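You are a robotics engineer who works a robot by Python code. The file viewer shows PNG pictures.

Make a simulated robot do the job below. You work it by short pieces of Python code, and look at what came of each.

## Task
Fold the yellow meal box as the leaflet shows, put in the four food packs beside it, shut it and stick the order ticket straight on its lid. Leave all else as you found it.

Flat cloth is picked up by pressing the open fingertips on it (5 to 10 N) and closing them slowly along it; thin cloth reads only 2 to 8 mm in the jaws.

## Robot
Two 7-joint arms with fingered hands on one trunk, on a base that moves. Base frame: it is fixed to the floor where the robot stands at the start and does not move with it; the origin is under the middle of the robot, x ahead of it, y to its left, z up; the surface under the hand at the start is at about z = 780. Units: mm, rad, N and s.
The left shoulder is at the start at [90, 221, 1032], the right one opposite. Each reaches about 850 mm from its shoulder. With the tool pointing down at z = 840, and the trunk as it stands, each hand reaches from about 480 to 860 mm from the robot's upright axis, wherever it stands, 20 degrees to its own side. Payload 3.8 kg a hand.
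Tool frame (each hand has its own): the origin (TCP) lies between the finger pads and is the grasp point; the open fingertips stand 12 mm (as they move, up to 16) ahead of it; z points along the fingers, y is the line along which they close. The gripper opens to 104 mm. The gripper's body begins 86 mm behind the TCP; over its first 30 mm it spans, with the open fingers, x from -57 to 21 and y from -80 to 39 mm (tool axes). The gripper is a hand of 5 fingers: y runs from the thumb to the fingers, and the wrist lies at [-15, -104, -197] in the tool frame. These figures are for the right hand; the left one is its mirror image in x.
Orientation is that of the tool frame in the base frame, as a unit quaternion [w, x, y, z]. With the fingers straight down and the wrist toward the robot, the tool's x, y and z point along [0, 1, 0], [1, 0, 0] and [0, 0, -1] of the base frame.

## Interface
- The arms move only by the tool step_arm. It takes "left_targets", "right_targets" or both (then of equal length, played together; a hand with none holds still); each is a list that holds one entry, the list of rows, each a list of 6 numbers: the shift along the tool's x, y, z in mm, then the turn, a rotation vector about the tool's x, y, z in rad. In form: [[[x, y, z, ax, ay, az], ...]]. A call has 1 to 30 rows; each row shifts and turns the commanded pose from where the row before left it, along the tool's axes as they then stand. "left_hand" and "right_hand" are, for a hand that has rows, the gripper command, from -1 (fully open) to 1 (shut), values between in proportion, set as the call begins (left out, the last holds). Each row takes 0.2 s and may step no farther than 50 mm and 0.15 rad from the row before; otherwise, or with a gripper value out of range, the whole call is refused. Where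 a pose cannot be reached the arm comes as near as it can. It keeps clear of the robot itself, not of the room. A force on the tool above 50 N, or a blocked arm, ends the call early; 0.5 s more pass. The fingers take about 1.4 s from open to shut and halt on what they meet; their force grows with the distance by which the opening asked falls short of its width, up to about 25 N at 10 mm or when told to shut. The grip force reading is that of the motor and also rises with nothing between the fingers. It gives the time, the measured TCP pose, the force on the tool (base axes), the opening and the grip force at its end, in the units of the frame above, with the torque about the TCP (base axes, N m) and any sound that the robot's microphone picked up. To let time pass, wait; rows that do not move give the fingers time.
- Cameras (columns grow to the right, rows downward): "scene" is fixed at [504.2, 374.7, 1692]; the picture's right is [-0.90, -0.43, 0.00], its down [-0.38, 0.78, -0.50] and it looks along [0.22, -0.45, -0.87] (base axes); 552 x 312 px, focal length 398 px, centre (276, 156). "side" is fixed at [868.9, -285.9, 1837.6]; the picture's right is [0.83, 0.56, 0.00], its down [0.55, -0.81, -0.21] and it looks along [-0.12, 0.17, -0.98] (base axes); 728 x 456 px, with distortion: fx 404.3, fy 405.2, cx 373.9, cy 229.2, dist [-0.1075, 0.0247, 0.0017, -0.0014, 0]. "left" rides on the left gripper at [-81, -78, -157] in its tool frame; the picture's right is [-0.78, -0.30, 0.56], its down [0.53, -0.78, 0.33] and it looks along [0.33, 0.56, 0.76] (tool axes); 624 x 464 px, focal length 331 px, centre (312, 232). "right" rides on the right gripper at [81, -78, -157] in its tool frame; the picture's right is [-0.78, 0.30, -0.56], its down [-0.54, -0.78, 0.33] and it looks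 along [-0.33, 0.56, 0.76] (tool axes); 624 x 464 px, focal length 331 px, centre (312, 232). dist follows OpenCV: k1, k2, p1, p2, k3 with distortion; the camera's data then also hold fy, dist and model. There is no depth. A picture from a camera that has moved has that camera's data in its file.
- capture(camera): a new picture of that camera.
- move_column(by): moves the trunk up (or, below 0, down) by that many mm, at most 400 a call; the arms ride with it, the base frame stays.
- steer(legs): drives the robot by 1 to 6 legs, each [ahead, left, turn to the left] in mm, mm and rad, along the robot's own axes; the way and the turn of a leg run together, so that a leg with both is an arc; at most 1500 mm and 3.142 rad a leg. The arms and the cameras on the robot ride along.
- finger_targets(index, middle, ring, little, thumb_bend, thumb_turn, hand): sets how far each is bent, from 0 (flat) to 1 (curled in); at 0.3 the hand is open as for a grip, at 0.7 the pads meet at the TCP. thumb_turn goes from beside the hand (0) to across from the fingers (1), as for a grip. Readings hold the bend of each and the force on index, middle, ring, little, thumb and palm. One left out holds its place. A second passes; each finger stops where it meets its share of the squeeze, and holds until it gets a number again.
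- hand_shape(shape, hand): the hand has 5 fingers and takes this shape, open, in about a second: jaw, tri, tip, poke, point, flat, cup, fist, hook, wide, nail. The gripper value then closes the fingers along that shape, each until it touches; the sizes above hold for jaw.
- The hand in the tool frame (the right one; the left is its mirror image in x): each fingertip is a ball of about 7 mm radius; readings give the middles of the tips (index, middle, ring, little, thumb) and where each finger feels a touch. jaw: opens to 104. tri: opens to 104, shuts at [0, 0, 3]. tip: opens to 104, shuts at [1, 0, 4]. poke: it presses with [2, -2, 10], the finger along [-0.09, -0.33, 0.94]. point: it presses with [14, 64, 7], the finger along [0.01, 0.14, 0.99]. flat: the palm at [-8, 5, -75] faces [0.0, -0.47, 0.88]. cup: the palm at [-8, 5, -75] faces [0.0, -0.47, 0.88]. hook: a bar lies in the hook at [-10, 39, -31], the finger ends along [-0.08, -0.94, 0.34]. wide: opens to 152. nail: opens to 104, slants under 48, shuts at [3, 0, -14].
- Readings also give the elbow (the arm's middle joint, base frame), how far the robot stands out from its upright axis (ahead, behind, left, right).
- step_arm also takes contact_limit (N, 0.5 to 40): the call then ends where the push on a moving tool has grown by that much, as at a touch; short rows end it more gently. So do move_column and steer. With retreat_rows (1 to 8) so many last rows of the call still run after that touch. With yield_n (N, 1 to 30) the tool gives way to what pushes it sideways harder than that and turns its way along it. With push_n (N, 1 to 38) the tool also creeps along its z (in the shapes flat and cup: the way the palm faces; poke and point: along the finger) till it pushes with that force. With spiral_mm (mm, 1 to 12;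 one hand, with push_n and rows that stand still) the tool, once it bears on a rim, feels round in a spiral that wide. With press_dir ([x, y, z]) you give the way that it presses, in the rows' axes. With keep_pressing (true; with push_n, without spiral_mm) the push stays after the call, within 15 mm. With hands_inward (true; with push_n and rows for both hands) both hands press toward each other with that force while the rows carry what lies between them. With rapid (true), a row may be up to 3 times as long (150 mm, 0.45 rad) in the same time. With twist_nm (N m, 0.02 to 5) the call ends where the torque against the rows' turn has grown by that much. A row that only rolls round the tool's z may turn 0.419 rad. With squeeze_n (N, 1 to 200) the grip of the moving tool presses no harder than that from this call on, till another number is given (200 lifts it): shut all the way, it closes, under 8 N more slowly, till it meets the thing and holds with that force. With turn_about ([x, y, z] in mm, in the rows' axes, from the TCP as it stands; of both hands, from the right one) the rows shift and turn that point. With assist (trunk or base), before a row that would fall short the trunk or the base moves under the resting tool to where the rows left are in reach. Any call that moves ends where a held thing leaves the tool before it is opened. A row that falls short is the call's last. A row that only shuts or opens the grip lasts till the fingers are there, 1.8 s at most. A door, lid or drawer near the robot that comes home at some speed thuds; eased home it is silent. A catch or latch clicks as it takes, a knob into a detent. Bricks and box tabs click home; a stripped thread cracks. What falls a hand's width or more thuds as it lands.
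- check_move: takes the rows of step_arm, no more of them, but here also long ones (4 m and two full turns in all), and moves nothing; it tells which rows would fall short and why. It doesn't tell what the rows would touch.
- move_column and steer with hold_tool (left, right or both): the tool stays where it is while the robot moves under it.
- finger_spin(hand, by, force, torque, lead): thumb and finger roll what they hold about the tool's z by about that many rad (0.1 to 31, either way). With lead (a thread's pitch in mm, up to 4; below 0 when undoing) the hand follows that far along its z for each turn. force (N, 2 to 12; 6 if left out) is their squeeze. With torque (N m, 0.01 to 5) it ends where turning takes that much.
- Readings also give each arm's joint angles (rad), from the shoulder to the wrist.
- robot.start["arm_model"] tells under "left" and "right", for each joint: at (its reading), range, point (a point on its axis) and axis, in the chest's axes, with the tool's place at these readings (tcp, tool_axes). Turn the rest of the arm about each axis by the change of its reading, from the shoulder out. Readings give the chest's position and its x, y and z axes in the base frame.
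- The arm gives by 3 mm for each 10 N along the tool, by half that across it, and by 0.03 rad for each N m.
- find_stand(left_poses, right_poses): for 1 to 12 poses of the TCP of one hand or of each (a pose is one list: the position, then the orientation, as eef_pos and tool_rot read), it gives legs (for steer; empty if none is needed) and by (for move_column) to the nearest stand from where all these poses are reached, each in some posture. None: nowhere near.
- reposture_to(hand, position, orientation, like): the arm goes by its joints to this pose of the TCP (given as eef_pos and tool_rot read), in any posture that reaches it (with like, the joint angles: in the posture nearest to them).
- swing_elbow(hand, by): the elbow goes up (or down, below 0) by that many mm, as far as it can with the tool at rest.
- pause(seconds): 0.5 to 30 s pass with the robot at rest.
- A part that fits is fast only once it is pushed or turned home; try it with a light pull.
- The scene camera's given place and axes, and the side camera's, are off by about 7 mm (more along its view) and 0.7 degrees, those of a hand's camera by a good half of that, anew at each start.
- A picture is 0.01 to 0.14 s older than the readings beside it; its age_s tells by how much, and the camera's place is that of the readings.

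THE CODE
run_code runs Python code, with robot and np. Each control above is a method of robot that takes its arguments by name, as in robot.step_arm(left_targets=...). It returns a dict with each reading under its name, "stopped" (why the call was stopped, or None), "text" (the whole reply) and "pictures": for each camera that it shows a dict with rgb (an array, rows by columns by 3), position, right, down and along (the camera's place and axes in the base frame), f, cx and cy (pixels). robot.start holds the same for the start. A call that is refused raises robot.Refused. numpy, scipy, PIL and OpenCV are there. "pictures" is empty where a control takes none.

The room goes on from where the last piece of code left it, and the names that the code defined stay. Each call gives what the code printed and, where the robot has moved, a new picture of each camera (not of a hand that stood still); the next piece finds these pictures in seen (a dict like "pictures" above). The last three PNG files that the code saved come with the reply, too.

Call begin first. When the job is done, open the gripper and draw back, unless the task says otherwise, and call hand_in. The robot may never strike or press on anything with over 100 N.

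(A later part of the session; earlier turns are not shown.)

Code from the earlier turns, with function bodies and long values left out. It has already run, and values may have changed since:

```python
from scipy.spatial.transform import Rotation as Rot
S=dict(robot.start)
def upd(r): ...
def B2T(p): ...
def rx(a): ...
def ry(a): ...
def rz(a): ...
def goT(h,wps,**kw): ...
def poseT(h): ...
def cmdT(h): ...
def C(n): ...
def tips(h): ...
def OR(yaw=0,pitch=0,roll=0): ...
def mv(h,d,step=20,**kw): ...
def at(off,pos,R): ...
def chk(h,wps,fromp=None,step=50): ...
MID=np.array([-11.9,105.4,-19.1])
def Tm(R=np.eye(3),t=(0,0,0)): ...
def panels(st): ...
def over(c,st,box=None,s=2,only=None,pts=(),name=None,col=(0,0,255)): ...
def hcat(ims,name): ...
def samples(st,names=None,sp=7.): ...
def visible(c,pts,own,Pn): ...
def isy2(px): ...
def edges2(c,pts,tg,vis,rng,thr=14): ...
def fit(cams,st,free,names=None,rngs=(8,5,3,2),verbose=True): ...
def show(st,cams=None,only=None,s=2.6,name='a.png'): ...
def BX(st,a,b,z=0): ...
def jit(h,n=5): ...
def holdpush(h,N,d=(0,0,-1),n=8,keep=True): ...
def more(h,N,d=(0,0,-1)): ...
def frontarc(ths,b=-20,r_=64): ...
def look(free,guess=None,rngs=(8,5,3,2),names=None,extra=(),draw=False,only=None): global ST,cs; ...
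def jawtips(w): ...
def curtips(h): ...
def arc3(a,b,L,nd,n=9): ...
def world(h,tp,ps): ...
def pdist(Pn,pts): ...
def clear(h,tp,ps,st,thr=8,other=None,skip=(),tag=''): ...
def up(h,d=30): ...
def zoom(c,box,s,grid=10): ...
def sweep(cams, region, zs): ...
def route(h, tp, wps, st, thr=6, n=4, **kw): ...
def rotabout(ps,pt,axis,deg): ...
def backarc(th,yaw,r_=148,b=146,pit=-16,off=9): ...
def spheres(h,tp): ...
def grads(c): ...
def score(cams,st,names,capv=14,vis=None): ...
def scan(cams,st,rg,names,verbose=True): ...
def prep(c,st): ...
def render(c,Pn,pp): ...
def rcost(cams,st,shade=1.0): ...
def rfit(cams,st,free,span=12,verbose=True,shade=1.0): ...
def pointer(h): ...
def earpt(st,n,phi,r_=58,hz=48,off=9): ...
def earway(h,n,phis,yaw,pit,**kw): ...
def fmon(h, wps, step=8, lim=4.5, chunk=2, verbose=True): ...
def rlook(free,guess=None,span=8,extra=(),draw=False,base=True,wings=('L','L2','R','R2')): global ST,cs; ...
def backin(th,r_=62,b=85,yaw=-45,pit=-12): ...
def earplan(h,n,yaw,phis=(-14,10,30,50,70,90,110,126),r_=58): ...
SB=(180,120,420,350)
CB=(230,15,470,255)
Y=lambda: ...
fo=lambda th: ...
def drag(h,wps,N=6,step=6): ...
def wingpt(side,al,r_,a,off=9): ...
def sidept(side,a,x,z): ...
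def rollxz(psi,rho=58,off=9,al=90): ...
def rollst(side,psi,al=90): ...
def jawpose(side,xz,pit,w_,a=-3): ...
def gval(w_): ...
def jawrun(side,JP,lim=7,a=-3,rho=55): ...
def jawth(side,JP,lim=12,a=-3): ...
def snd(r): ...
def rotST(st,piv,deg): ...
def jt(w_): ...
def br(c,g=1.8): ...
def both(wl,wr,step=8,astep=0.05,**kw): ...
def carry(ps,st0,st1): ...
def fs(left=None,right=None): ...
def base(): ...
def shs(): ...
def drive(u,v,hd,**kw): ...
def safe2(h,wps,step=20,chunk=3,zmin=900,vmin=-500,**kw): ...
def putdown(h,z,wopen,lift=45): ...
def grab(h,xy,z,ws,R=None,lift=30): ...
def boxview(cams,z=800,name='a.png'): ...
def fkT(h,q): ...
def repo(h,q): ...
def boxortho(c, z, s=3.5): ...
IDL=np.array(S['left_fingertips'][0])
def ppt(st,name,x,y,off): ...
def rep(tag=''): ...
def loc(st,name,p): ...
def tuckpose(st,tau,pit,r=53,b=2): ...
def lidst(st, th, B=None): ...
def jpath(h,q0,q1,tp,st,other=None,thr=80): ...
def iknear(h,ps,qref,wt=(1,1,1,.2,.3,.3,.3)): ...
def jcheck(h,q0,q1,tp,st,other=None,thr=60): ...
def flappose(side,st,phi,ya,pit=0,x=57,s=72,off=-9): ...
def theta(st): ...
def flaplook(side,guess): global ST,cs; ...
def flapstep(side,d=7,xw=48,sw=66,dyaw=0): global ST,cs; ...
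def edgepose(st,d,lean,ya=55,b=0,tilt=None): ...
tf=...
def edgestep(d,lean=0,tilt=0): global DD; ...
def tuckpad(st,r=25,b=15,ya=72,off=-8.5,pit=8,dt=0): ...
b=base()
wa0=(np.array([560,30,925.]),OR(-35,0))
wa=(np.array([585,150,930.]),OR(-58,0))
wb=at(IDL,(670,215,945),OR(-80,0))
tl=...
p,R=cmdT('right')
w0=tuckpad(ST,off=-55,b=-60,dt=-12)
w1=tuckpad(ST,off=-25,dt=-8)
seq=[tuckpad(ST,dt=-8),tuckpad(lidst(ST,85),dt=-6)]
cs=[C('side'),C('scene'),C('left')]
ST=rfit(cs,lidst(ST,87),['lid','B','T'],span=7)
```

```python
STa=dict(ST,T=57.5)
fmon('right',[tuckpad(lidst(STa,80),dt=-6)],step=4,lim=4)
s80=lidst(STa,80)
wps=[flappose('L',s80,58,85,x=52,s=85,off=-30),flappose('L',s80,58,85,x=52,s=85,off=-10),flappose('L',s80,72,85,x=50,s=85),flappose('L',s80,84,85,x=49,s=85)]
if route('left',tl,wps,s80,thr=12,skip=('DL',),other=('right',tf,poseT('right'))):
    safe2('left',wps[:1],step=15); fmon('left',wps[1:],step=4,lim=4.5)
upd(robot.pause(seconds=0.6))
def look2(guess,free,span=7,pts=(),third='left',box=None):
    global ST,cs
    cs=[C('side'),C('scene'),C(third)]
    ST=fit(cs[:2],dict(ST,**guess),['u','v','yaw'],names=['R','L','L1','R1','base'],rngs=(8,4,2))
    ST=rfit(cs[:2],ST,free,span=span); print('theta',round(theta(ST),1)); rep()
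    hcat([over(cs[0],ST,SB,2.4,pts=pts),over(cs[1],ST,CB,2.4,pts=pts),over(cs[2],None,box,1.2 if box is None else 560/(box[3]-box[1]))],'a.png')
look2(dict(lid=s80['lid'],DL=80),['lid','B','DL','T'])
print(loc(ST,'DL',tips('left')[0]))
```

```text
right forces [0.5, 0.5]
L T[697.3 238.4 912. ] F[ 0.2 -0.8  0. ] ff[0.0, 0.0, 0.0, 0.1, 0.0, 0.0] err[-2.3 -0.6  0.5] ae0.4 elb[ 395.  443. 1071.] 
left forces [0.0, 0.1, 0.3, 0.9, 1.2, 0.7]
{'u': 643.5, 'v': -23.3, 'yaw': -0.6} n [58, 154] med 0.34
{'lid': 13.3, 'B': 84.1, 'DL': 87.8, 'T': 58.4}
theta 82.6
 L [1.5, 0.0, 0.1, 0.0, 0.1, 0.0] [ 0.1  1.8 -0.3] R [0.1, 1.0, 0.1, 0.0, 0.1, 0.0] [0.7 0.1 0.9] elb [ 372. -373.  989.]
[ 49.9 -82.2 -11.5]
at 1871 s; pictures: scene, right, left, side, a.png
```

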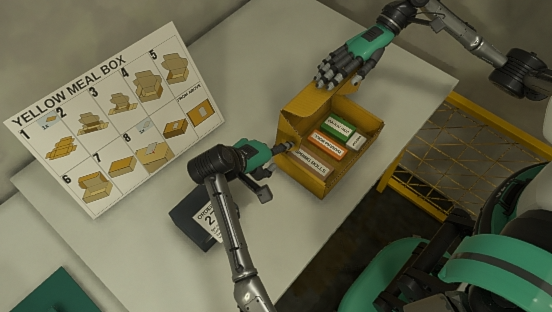

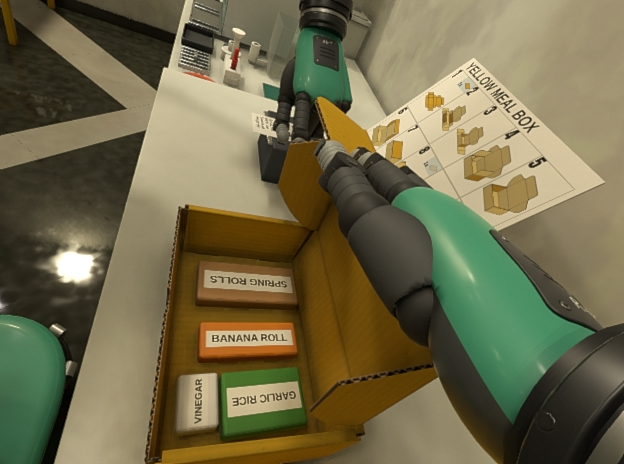

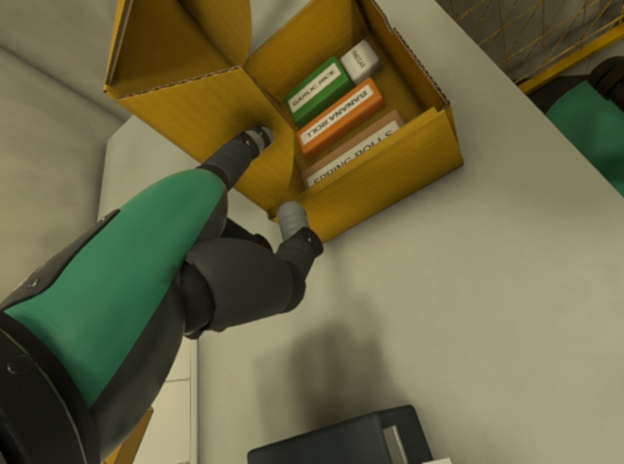

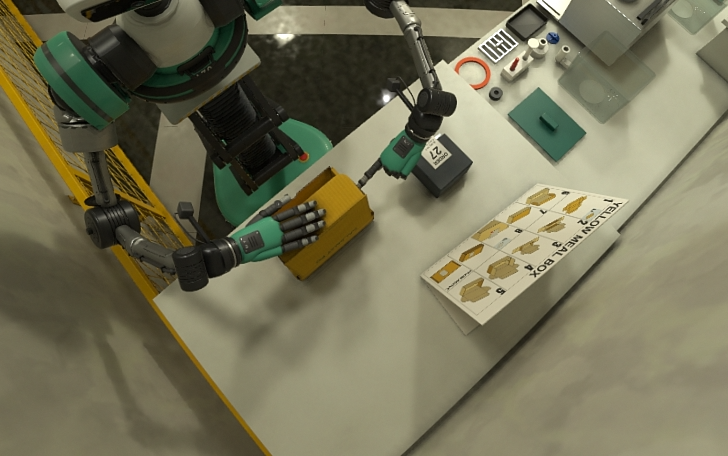

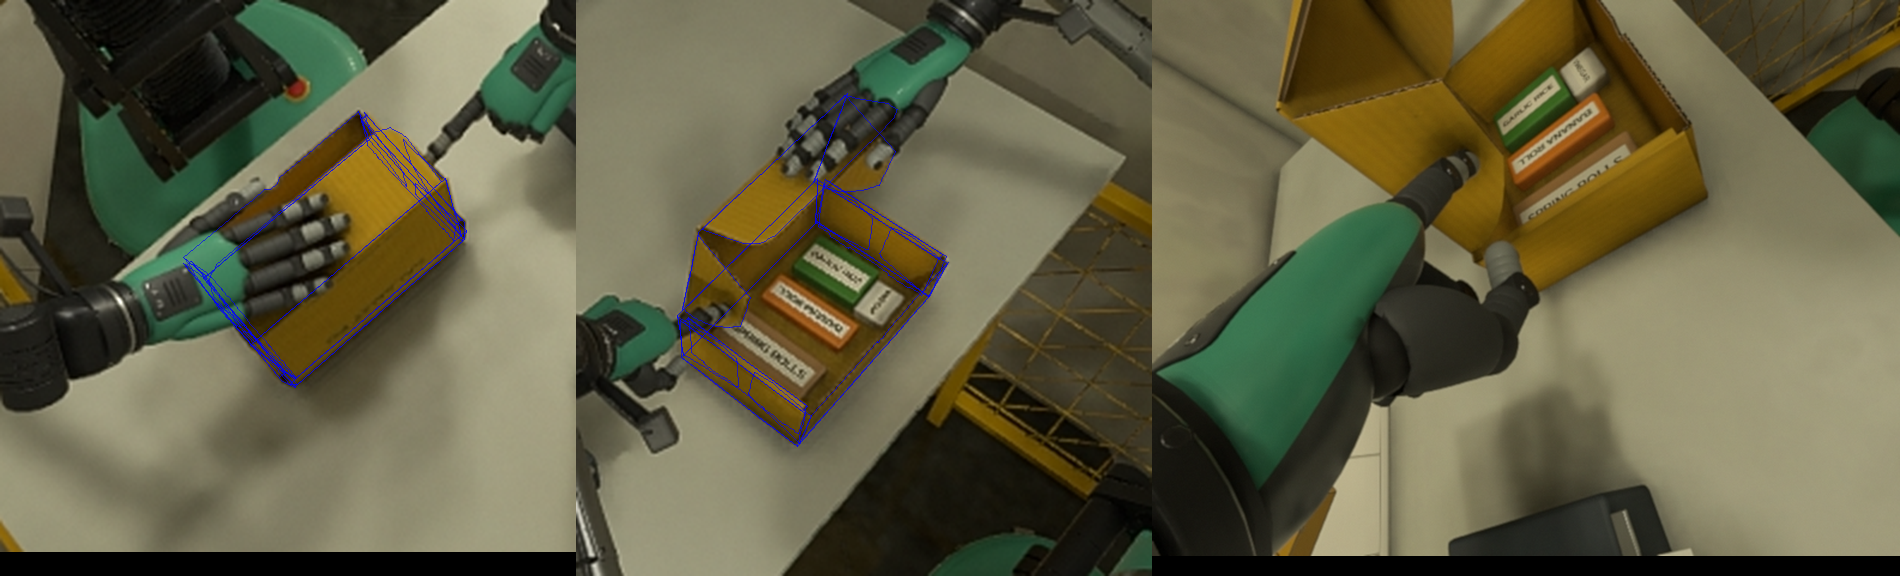

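```python
fmon('left',[flappose('L',s80,92,85,x=49,s=85)],step=3,lim=4.5)
def lower(ths,phi=92):
    for th in ths:
        s2=lidst(STa,th); wl=flappose('L',s2,phi,85,x=49,s=85+max(0,(70-th))*0.5); wr=tuckpad(s2,dt=-6)
        if not(chk('left',[wl]) and chk('right',[wr])): return
        r=both([wl],[wr],step=4,quiet=True); r=upd(robot.pause(seconds=0.5))
        print(th,'L',r['left_finger forces'][0],'R',r['right_finger forces'],B2T(r['right_mean force']).round(1),snd(r))
        if max(r['right_finger forces'])>4 or r['left_finger forces'][0]>4.5: return
lower([76,72,68])
look2(dict(lid=lidst(STa,71)['lid'],DL=90),['lid','B','DL','T'],third='right')
cl=C('left'); hcat([over(cl,None,(150,30,400,280),3),over(cs[2],None,(200,220,480,464),3)],'b.png')
```

```text
left forces [1.4, 1.4]
76 L 1.1 R [0.4, 0.8, 0.0, 0.0, 0.0, 0.1] [ 0.4 -0.2  0.9] []
72 L 0.7 R [0.0, 2.8, 0.0, 0.0, 0.0, 0.0] [-0.6 -1.1  2.5] []
68 L 1.1 R [0.9, 0.7, 1.0, 0.1, 0.0, 0.1] [ 0.2 -0.1  2.4] []
{'u': 639.7, 'v': -29.1, 'yaw': -0.6} n [58, 130] med 0.33
{'lid': 16.7, 'B': 87.6, 'DL': 84.4, 'T': 69.2}
theta 75.7
 L [1.1, 0.1, 0.0, 0.1, 0.0, 0.0] [0.3 1.2 0.2] R [0.9, 0.7, 1.0, 0.1, 0.0, 0.1] [-0.4  0.1  2.7] elb [ 320. -393.  965.]
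at 1882 s; pictures: scene, right, left, side, a.png, b.png
```

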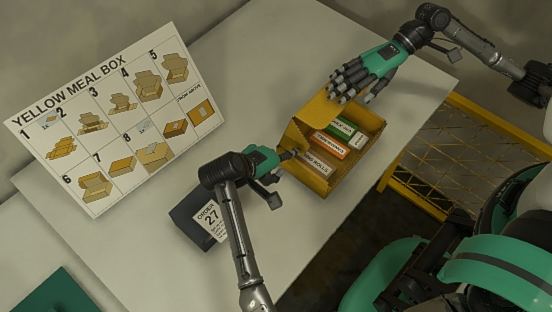

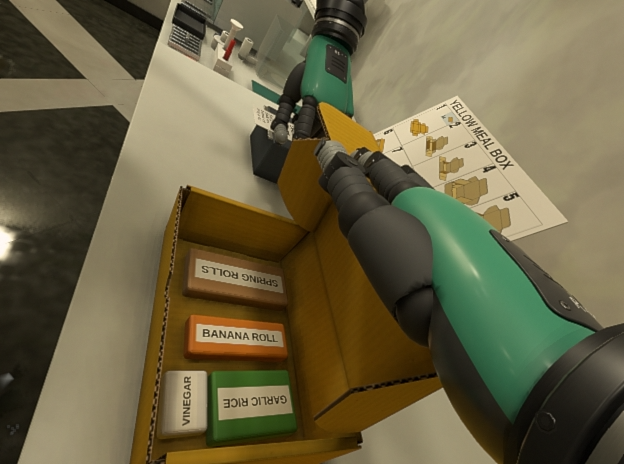

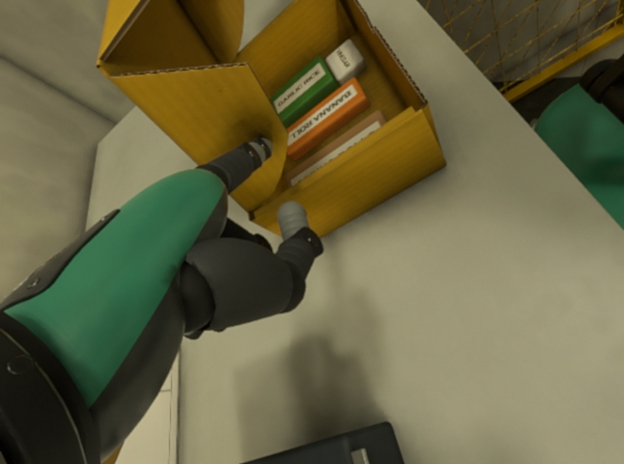

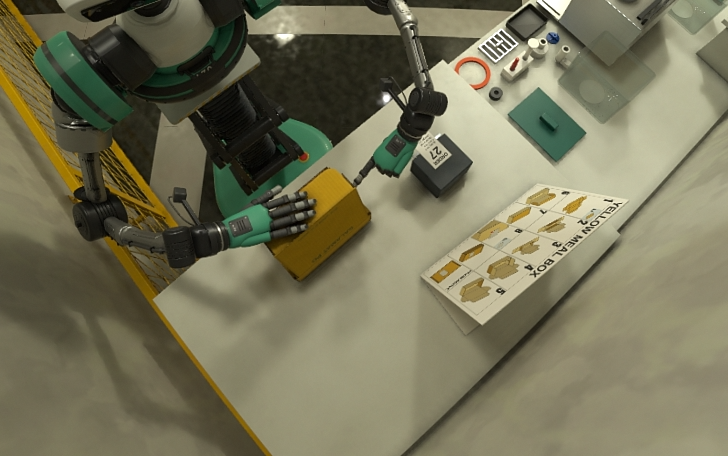

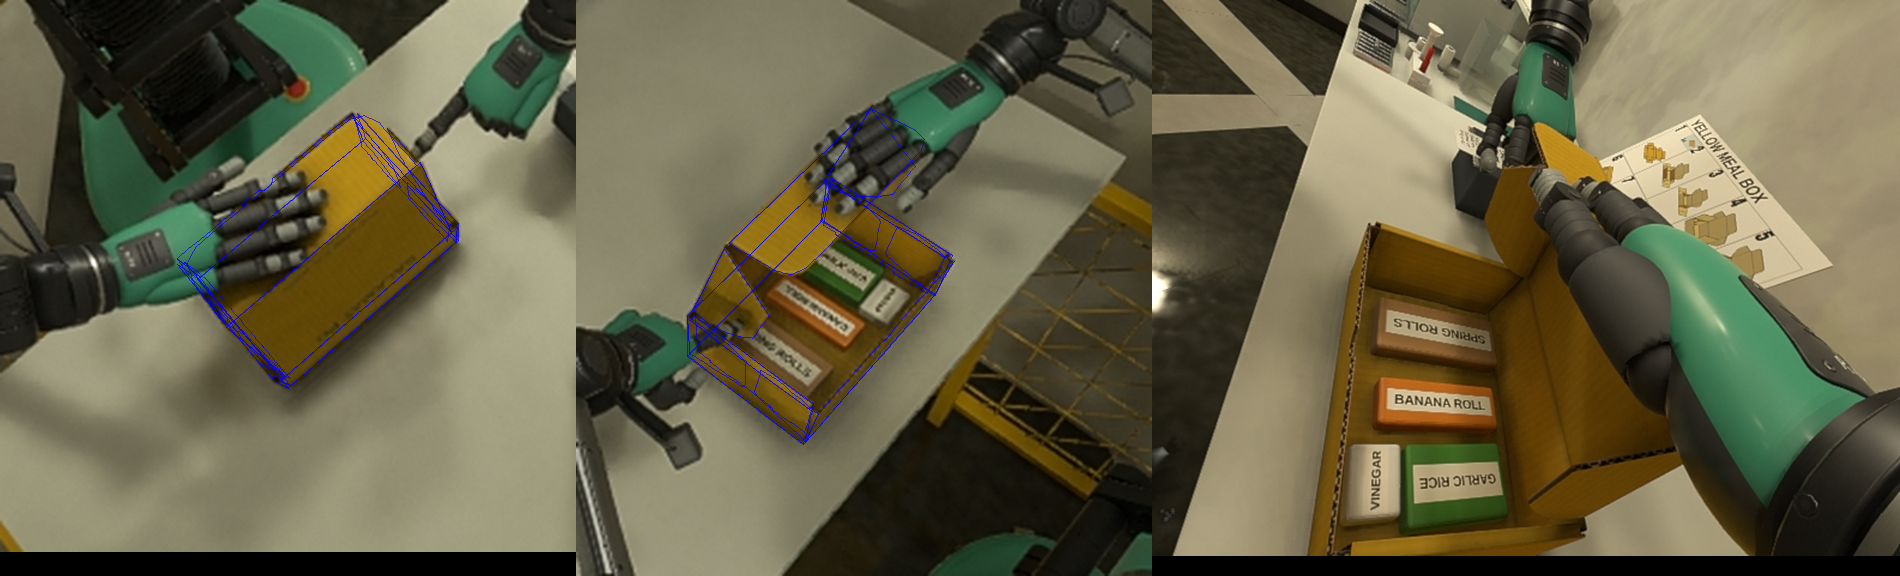

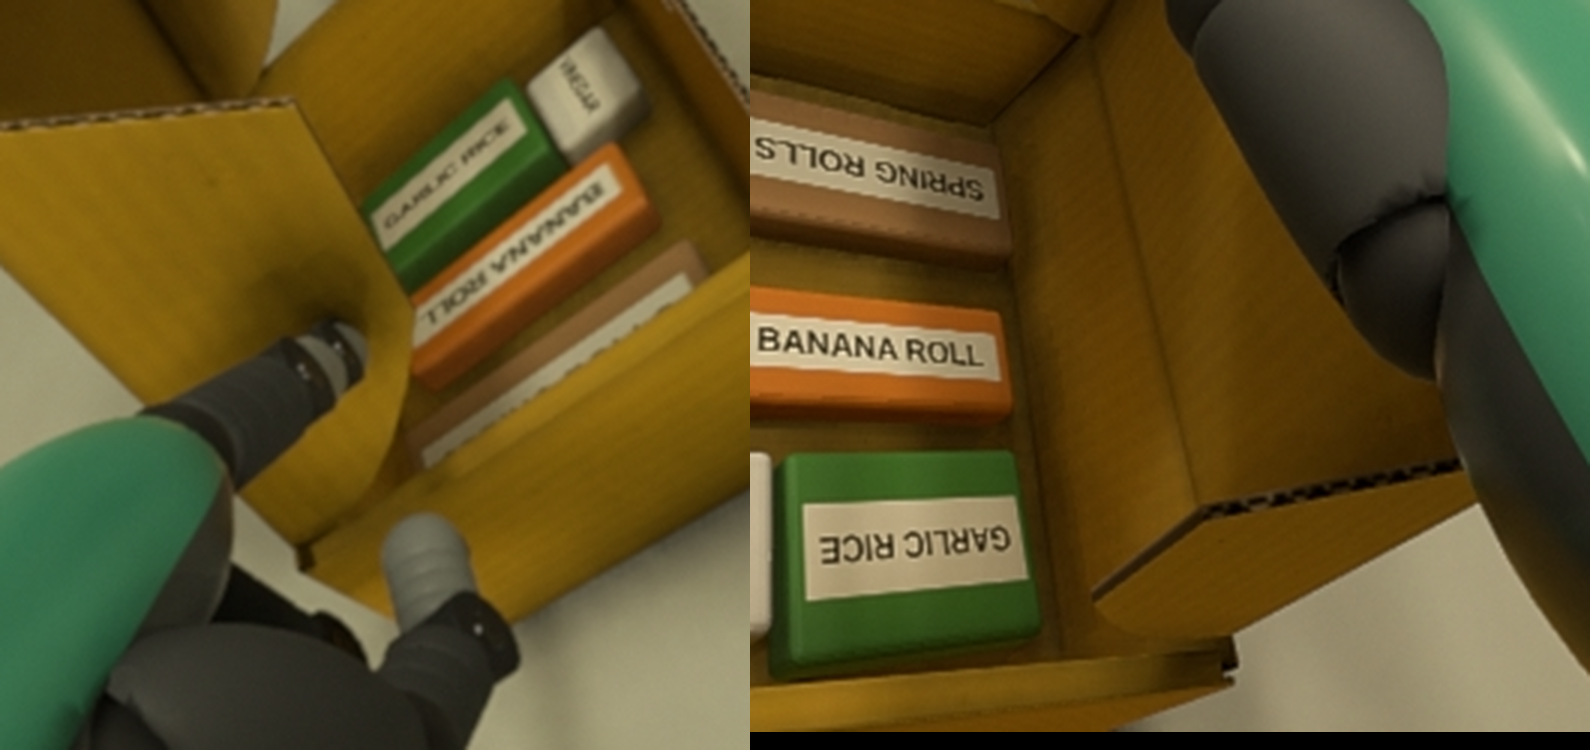

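```python
for k in range(4):
    mv('left',[0,-3,0],quiet=True); r=upd(robot.pause(seconds=0.5))
    print('L',r['left_finger forces'][0],'R',r['right_finger forces'],B2T(r['right_mean force']).round(1),snd(r))
    if r['left_finger forces'][0]>4: break
look2(dict(lid=ST['lid']+3,DL=92),['lid','B','DL','T'],third='right')
cl=C('left'); hcat([over(cl,None,(150,30,400,280),3),over(cs[2],None,(200,220,480,464),3)],'b.png')
```

```text
L 0.6 R [0.2, 1.5, 1.3, 0.1, 0.0, 0.1] [0.2 0.9 2.7] []
L 0.9 R [0.0, 2.4, 0.1, 0.0, 0.1, 0.0] [-0.4  0.   3.1] []
L 1.5 R [0.2, 2.1, 0.0, 0.0, 0.0, 0.0] [ 0.3 -0.1  2.3] []
L 1.2 R [0.0, 1.4, 0.6, 0.1, 0.0, 0.1] [ 0.2 -0.6  2.3] []
{'u': 640.5, 'v': -30.0, 'yaw': -1.3} n [64, 120] med 0.36
{'lid': 20.6, 'B': 85.3, 'DL': 103.6, 'T': 66.6}
theta 74.1
 L [1.2, 0.1, 0.0, 0.0, 0.0, 0.0] [-0.5  1.   0.8] R [0.0, 1.4, 0.6, 0.1, 0.0, 0.1] [ 0.5 -0.4  1.8] elb [ 320. -393.  965.]
at 1889 s; pictures: scene, left, side, a.png, b.png
```

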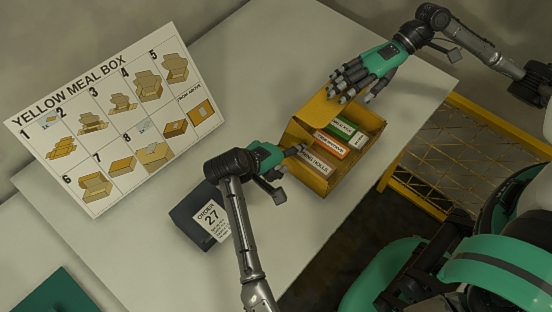

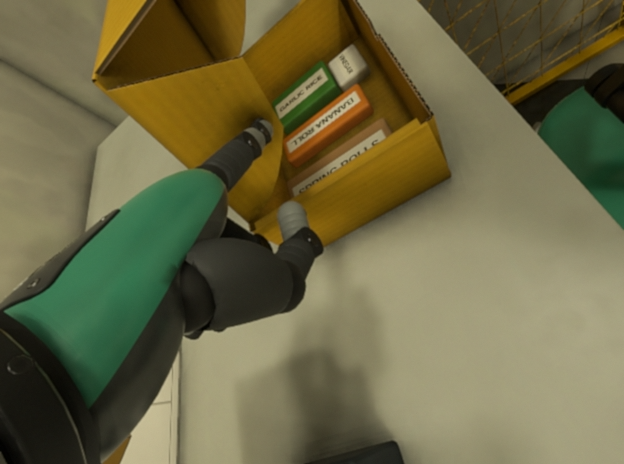

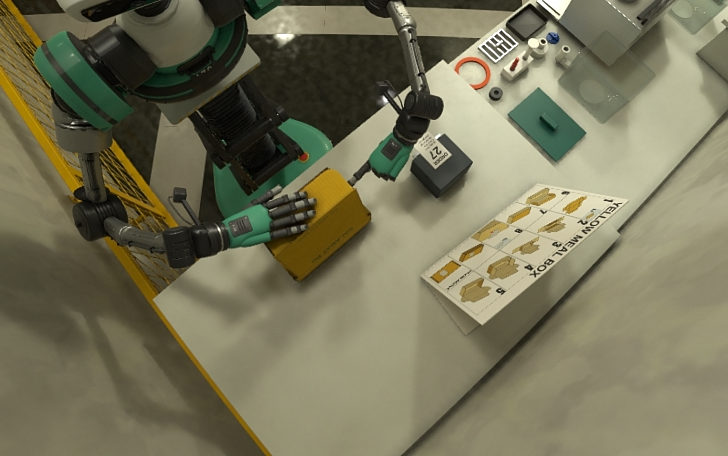

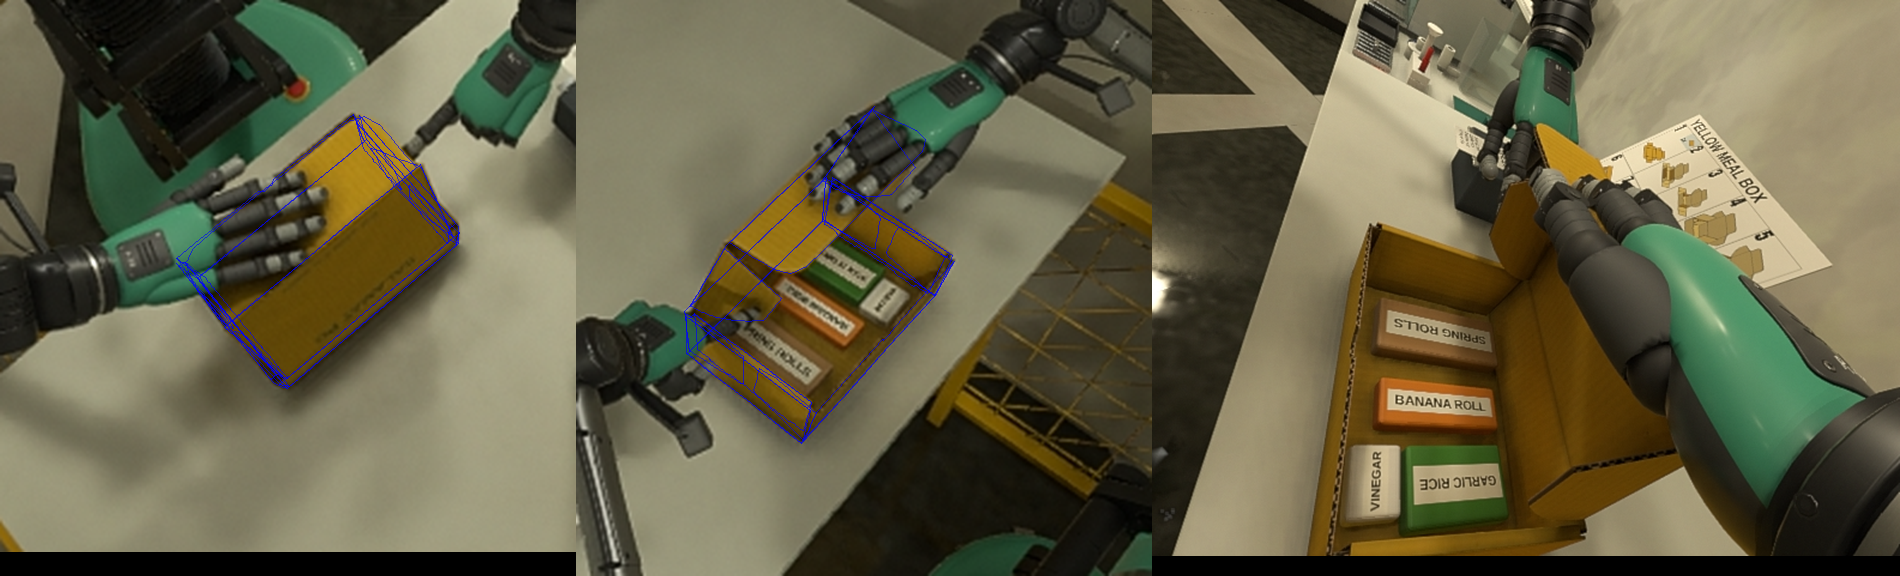

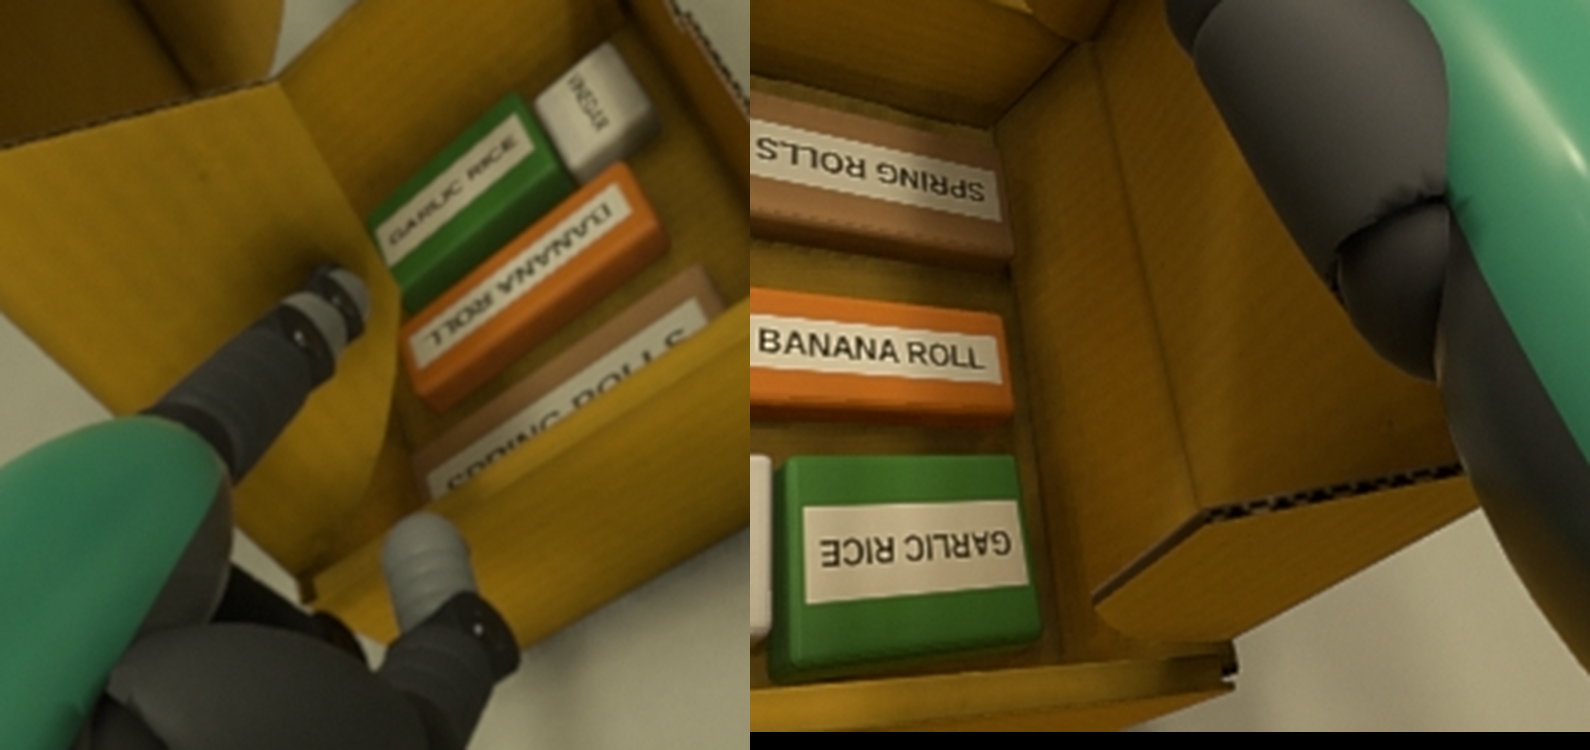

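```python
STa=dict(ST)
print(loc(STa,'T',tips('right')), loc(STa,'DL',tips('left')[0]))
HN=ppt(STa,'lid',0,0,0); AX=rz(STa['yaw'])@np.array([0,1.,0])
def rotlid(ps,d):   # turn a pose with the lid by d degrees toward shut
    Rr=Rot.from_rotvec(-AX*np.radians(d)).as_matrix(); return (HN+Rr@(ps[0]-HN),Rr@ps[1])
pr0=cmdT('right'); th0=theta(STa)
def lower2(ds,phi=98):
    for d in ds:
        s2=lidst(STa,th0-d); wl=flappose('L',s2,phi,85,x=47,s=84+d*0.5); wr=rotlid(pr0,d)
        if not(chk('left',[wl]) and chk('right',[wr])): return
        r=both([wl],[wr],step=4,quiet=True); r=upd(robot.pause(seconds=0.5))
        print(th0-d,'L',r['left_finger forces'][0],'R',r['right_finger forces'],B2T(r['right_mean force']).round(1),snd(r))
        if np.linalg.norm(r['right_mean force'])>4.5 or r['left_finger forces'][0]>4.5: return
lower2([3,7,11])
look2(dict(lid=ST['lid']+10,DL=95),['lid','B','DL','T'],third='right')
cl=C('left'); hcat([over(cl,None,(150,30,400,280),3),over(cs[2],None,(200,220,480,464),3)],'b.png')
```

```text
[[ 61.4  17.5  -6.2]
 [ 35.9  23.   -7.4]
 [ 18.8   6.9  -8.9]
 [  5.2 -23.8 -12.9]
 [102.8 -15.  -11.8]] [ 47.1 -82.8 -11.4]
71.083 L 1.1 R [0.0, 1.7, 1.7, 0.0, 0.1, 0.0] [ 0.2 -0.6  3. ] []
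67.083 L 1.5 R [0.0, 1.7, 1.1, 0.0, 0.1, 0.1] [ 0.1 -0.6  3.4] []
63.083 L 1.7 R [0.0, 1.8, 0.6, 0.0, 0.1, 0.0] [ 0.3 -0.   2.6] []
{'u': 641.1, 'v': -31.3, 'yaw': -1.6} n [66, 108] med 0.41
{'lid': 27.9, 'B': 87.6, 'DL': 111.4, 'T': 72.1}
theta 64.4
 L [1.7, 0.0, 0.0, 0.1, 0.0, 0.0] [-0.4  1.6 -0.4] R [0.0, 1.8, 0.6, 0.0, 0.1, 0.0] [-0.8 -0.3  2.1] elb [ 275. -407.  954.]
at 1897 s; pictures: scene, right, left, side, a.png, b.png
```

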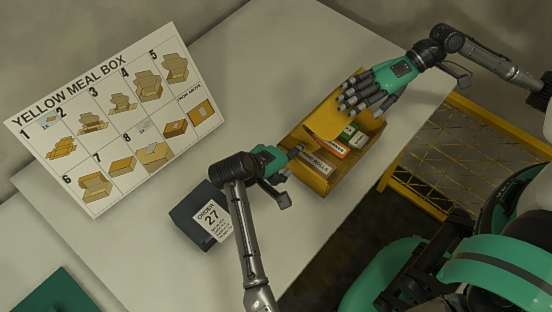

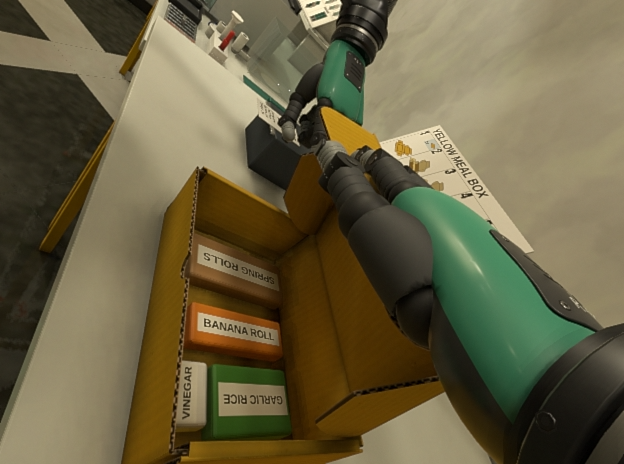

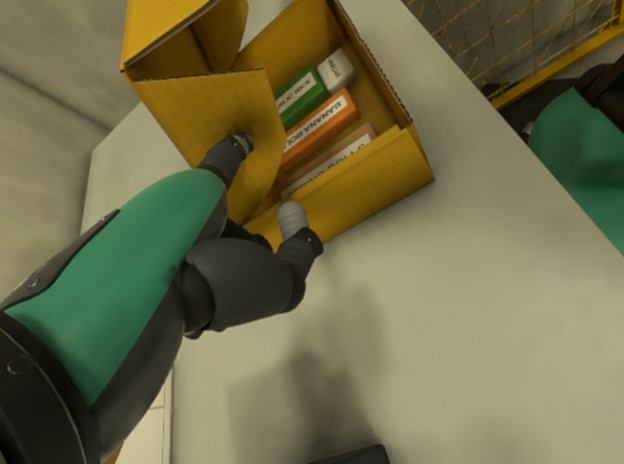

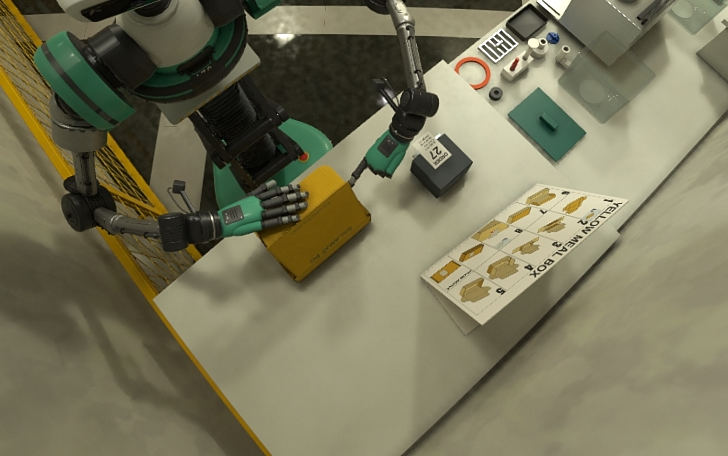

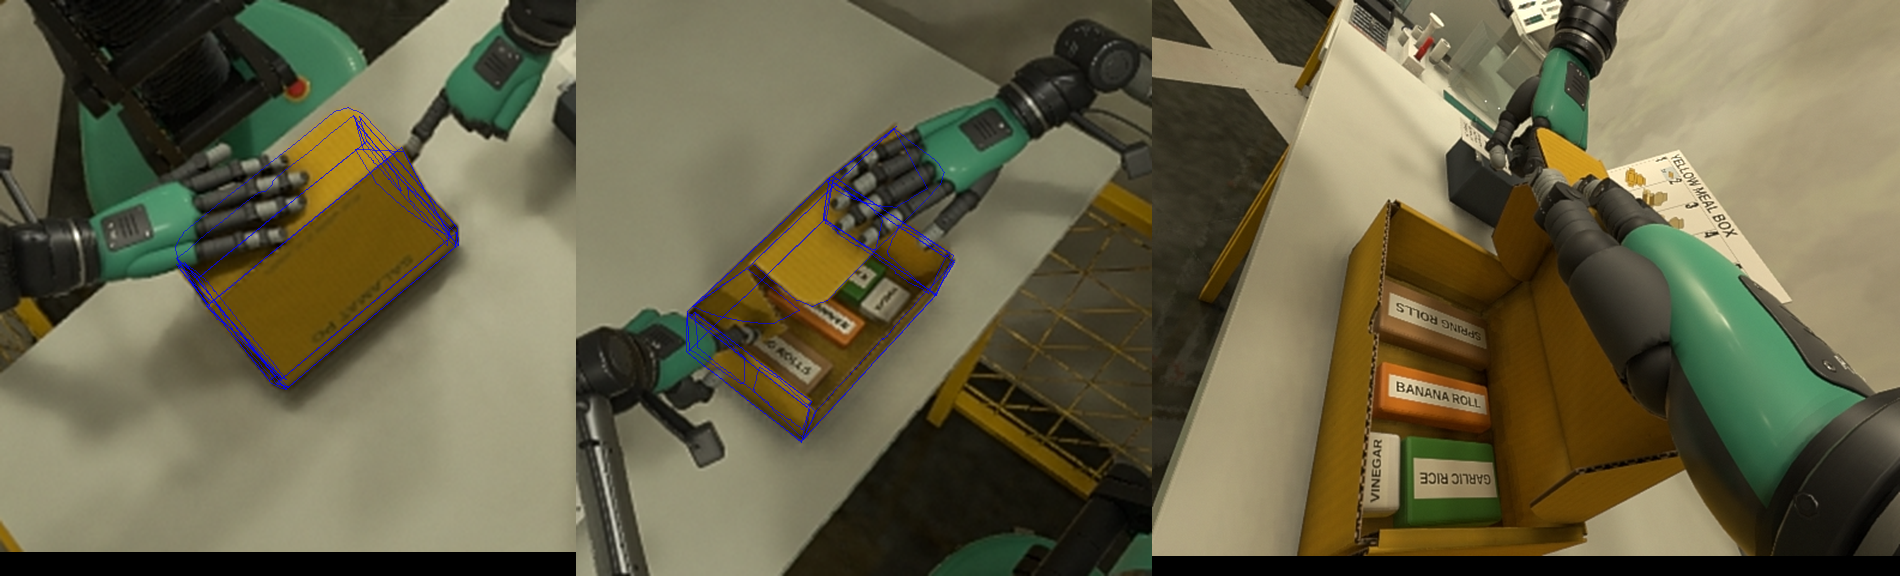

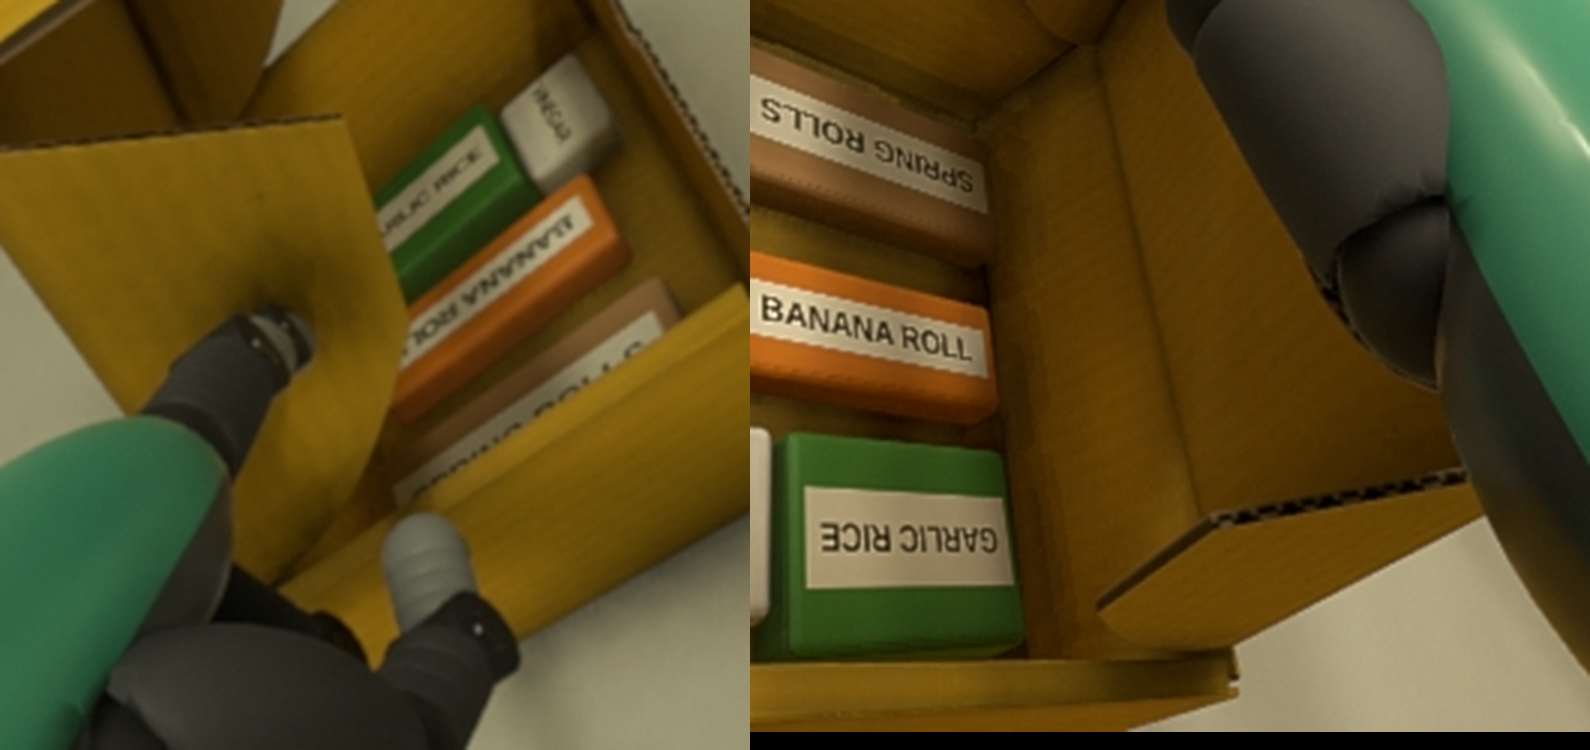

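```python
lower2([15,19,23,27],phi=93)
rep()
p,R=cmdT('left'); wps=[(p+np.array([0,12,3]),R),(p+np.array([0,60,25]),R)]
if chk('left',wps): goT('left',wps,step=6)
upd(robot.pause(seconds=0.6))
look2(dict(lid=ST['lid']+16,DL=88),['lid','B','T'],third='right')
cl=C('left'); hcat([over(cl,None,(100,0,450,280),2.6),over(cs[2],None,(200,220,480,464),3)],'b.png')
print(loc(ST,'T',tips('right')))
```

```text
59.083 L 0.5 R [0.1, 2.3, 0.0, 0.0, 0.0, 0.0] [-0.2  0.   2.4] []
55.083 L 0.0 R [0.0, 1.9, 0.6, 0.1, 0.1, 0.0] [-0.9  0.4  2.8] []
51.083 L 0.5 R [0.0, 2.5, 0.2, 0.0, 0.0, 0.1] [-0.9  0.1  3.1] []
47.083 L 0.9 R [0.0, 1.9, 0.4, 0.0, 0.1, 0.0] [-1.1  0.2  2.5] []
 L [0.9, 0.1, 0.0, 0.0, 0.0, 0.1] [ 0.1  1.1 -1.1] R [0.0, 1.9, 0.4, 0.0, 0.1, 0.0] [-0.5  0.1  2. ] elb [ 207. -417.  940.]
L T[633.4 246.4 897.4] F[ 0.6 -0.   0.2] ff[0.1, 0.0, 0.1, 0.1, 0.0, 0.0] err[-1.1  0.7  0.3] ae0.3 elb[ 337.  483. 1080.] 
{'u': 641.0, 'v': -31.3, 'yaw': -1.4} n [84, 122] med 0.48
{'lid': 42.1, 'B': 88.4, 'T': 74.5}
theta 49.5
 L [0.1, 0.1, 0.0, 0.0, 0.0, 0.0] [-0.9 -0.8  0. ] R [0.1, 1.4, 1.4, 0.0, 0.0, 0.0] [-1.5 -0.3  2.4] elb [ 201. -416.  939.]
[[ 60.1  19.5  -8.8]
 [ 36.4  24.4  -5. ]
 [ 18.3   9.1  -6.2]
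 [  4.  -21.7  -9.7]
 [101.4 -13.6 -18.1]]
at 1909 s; pictures: scene, right, left, side, a.png, b.png
```

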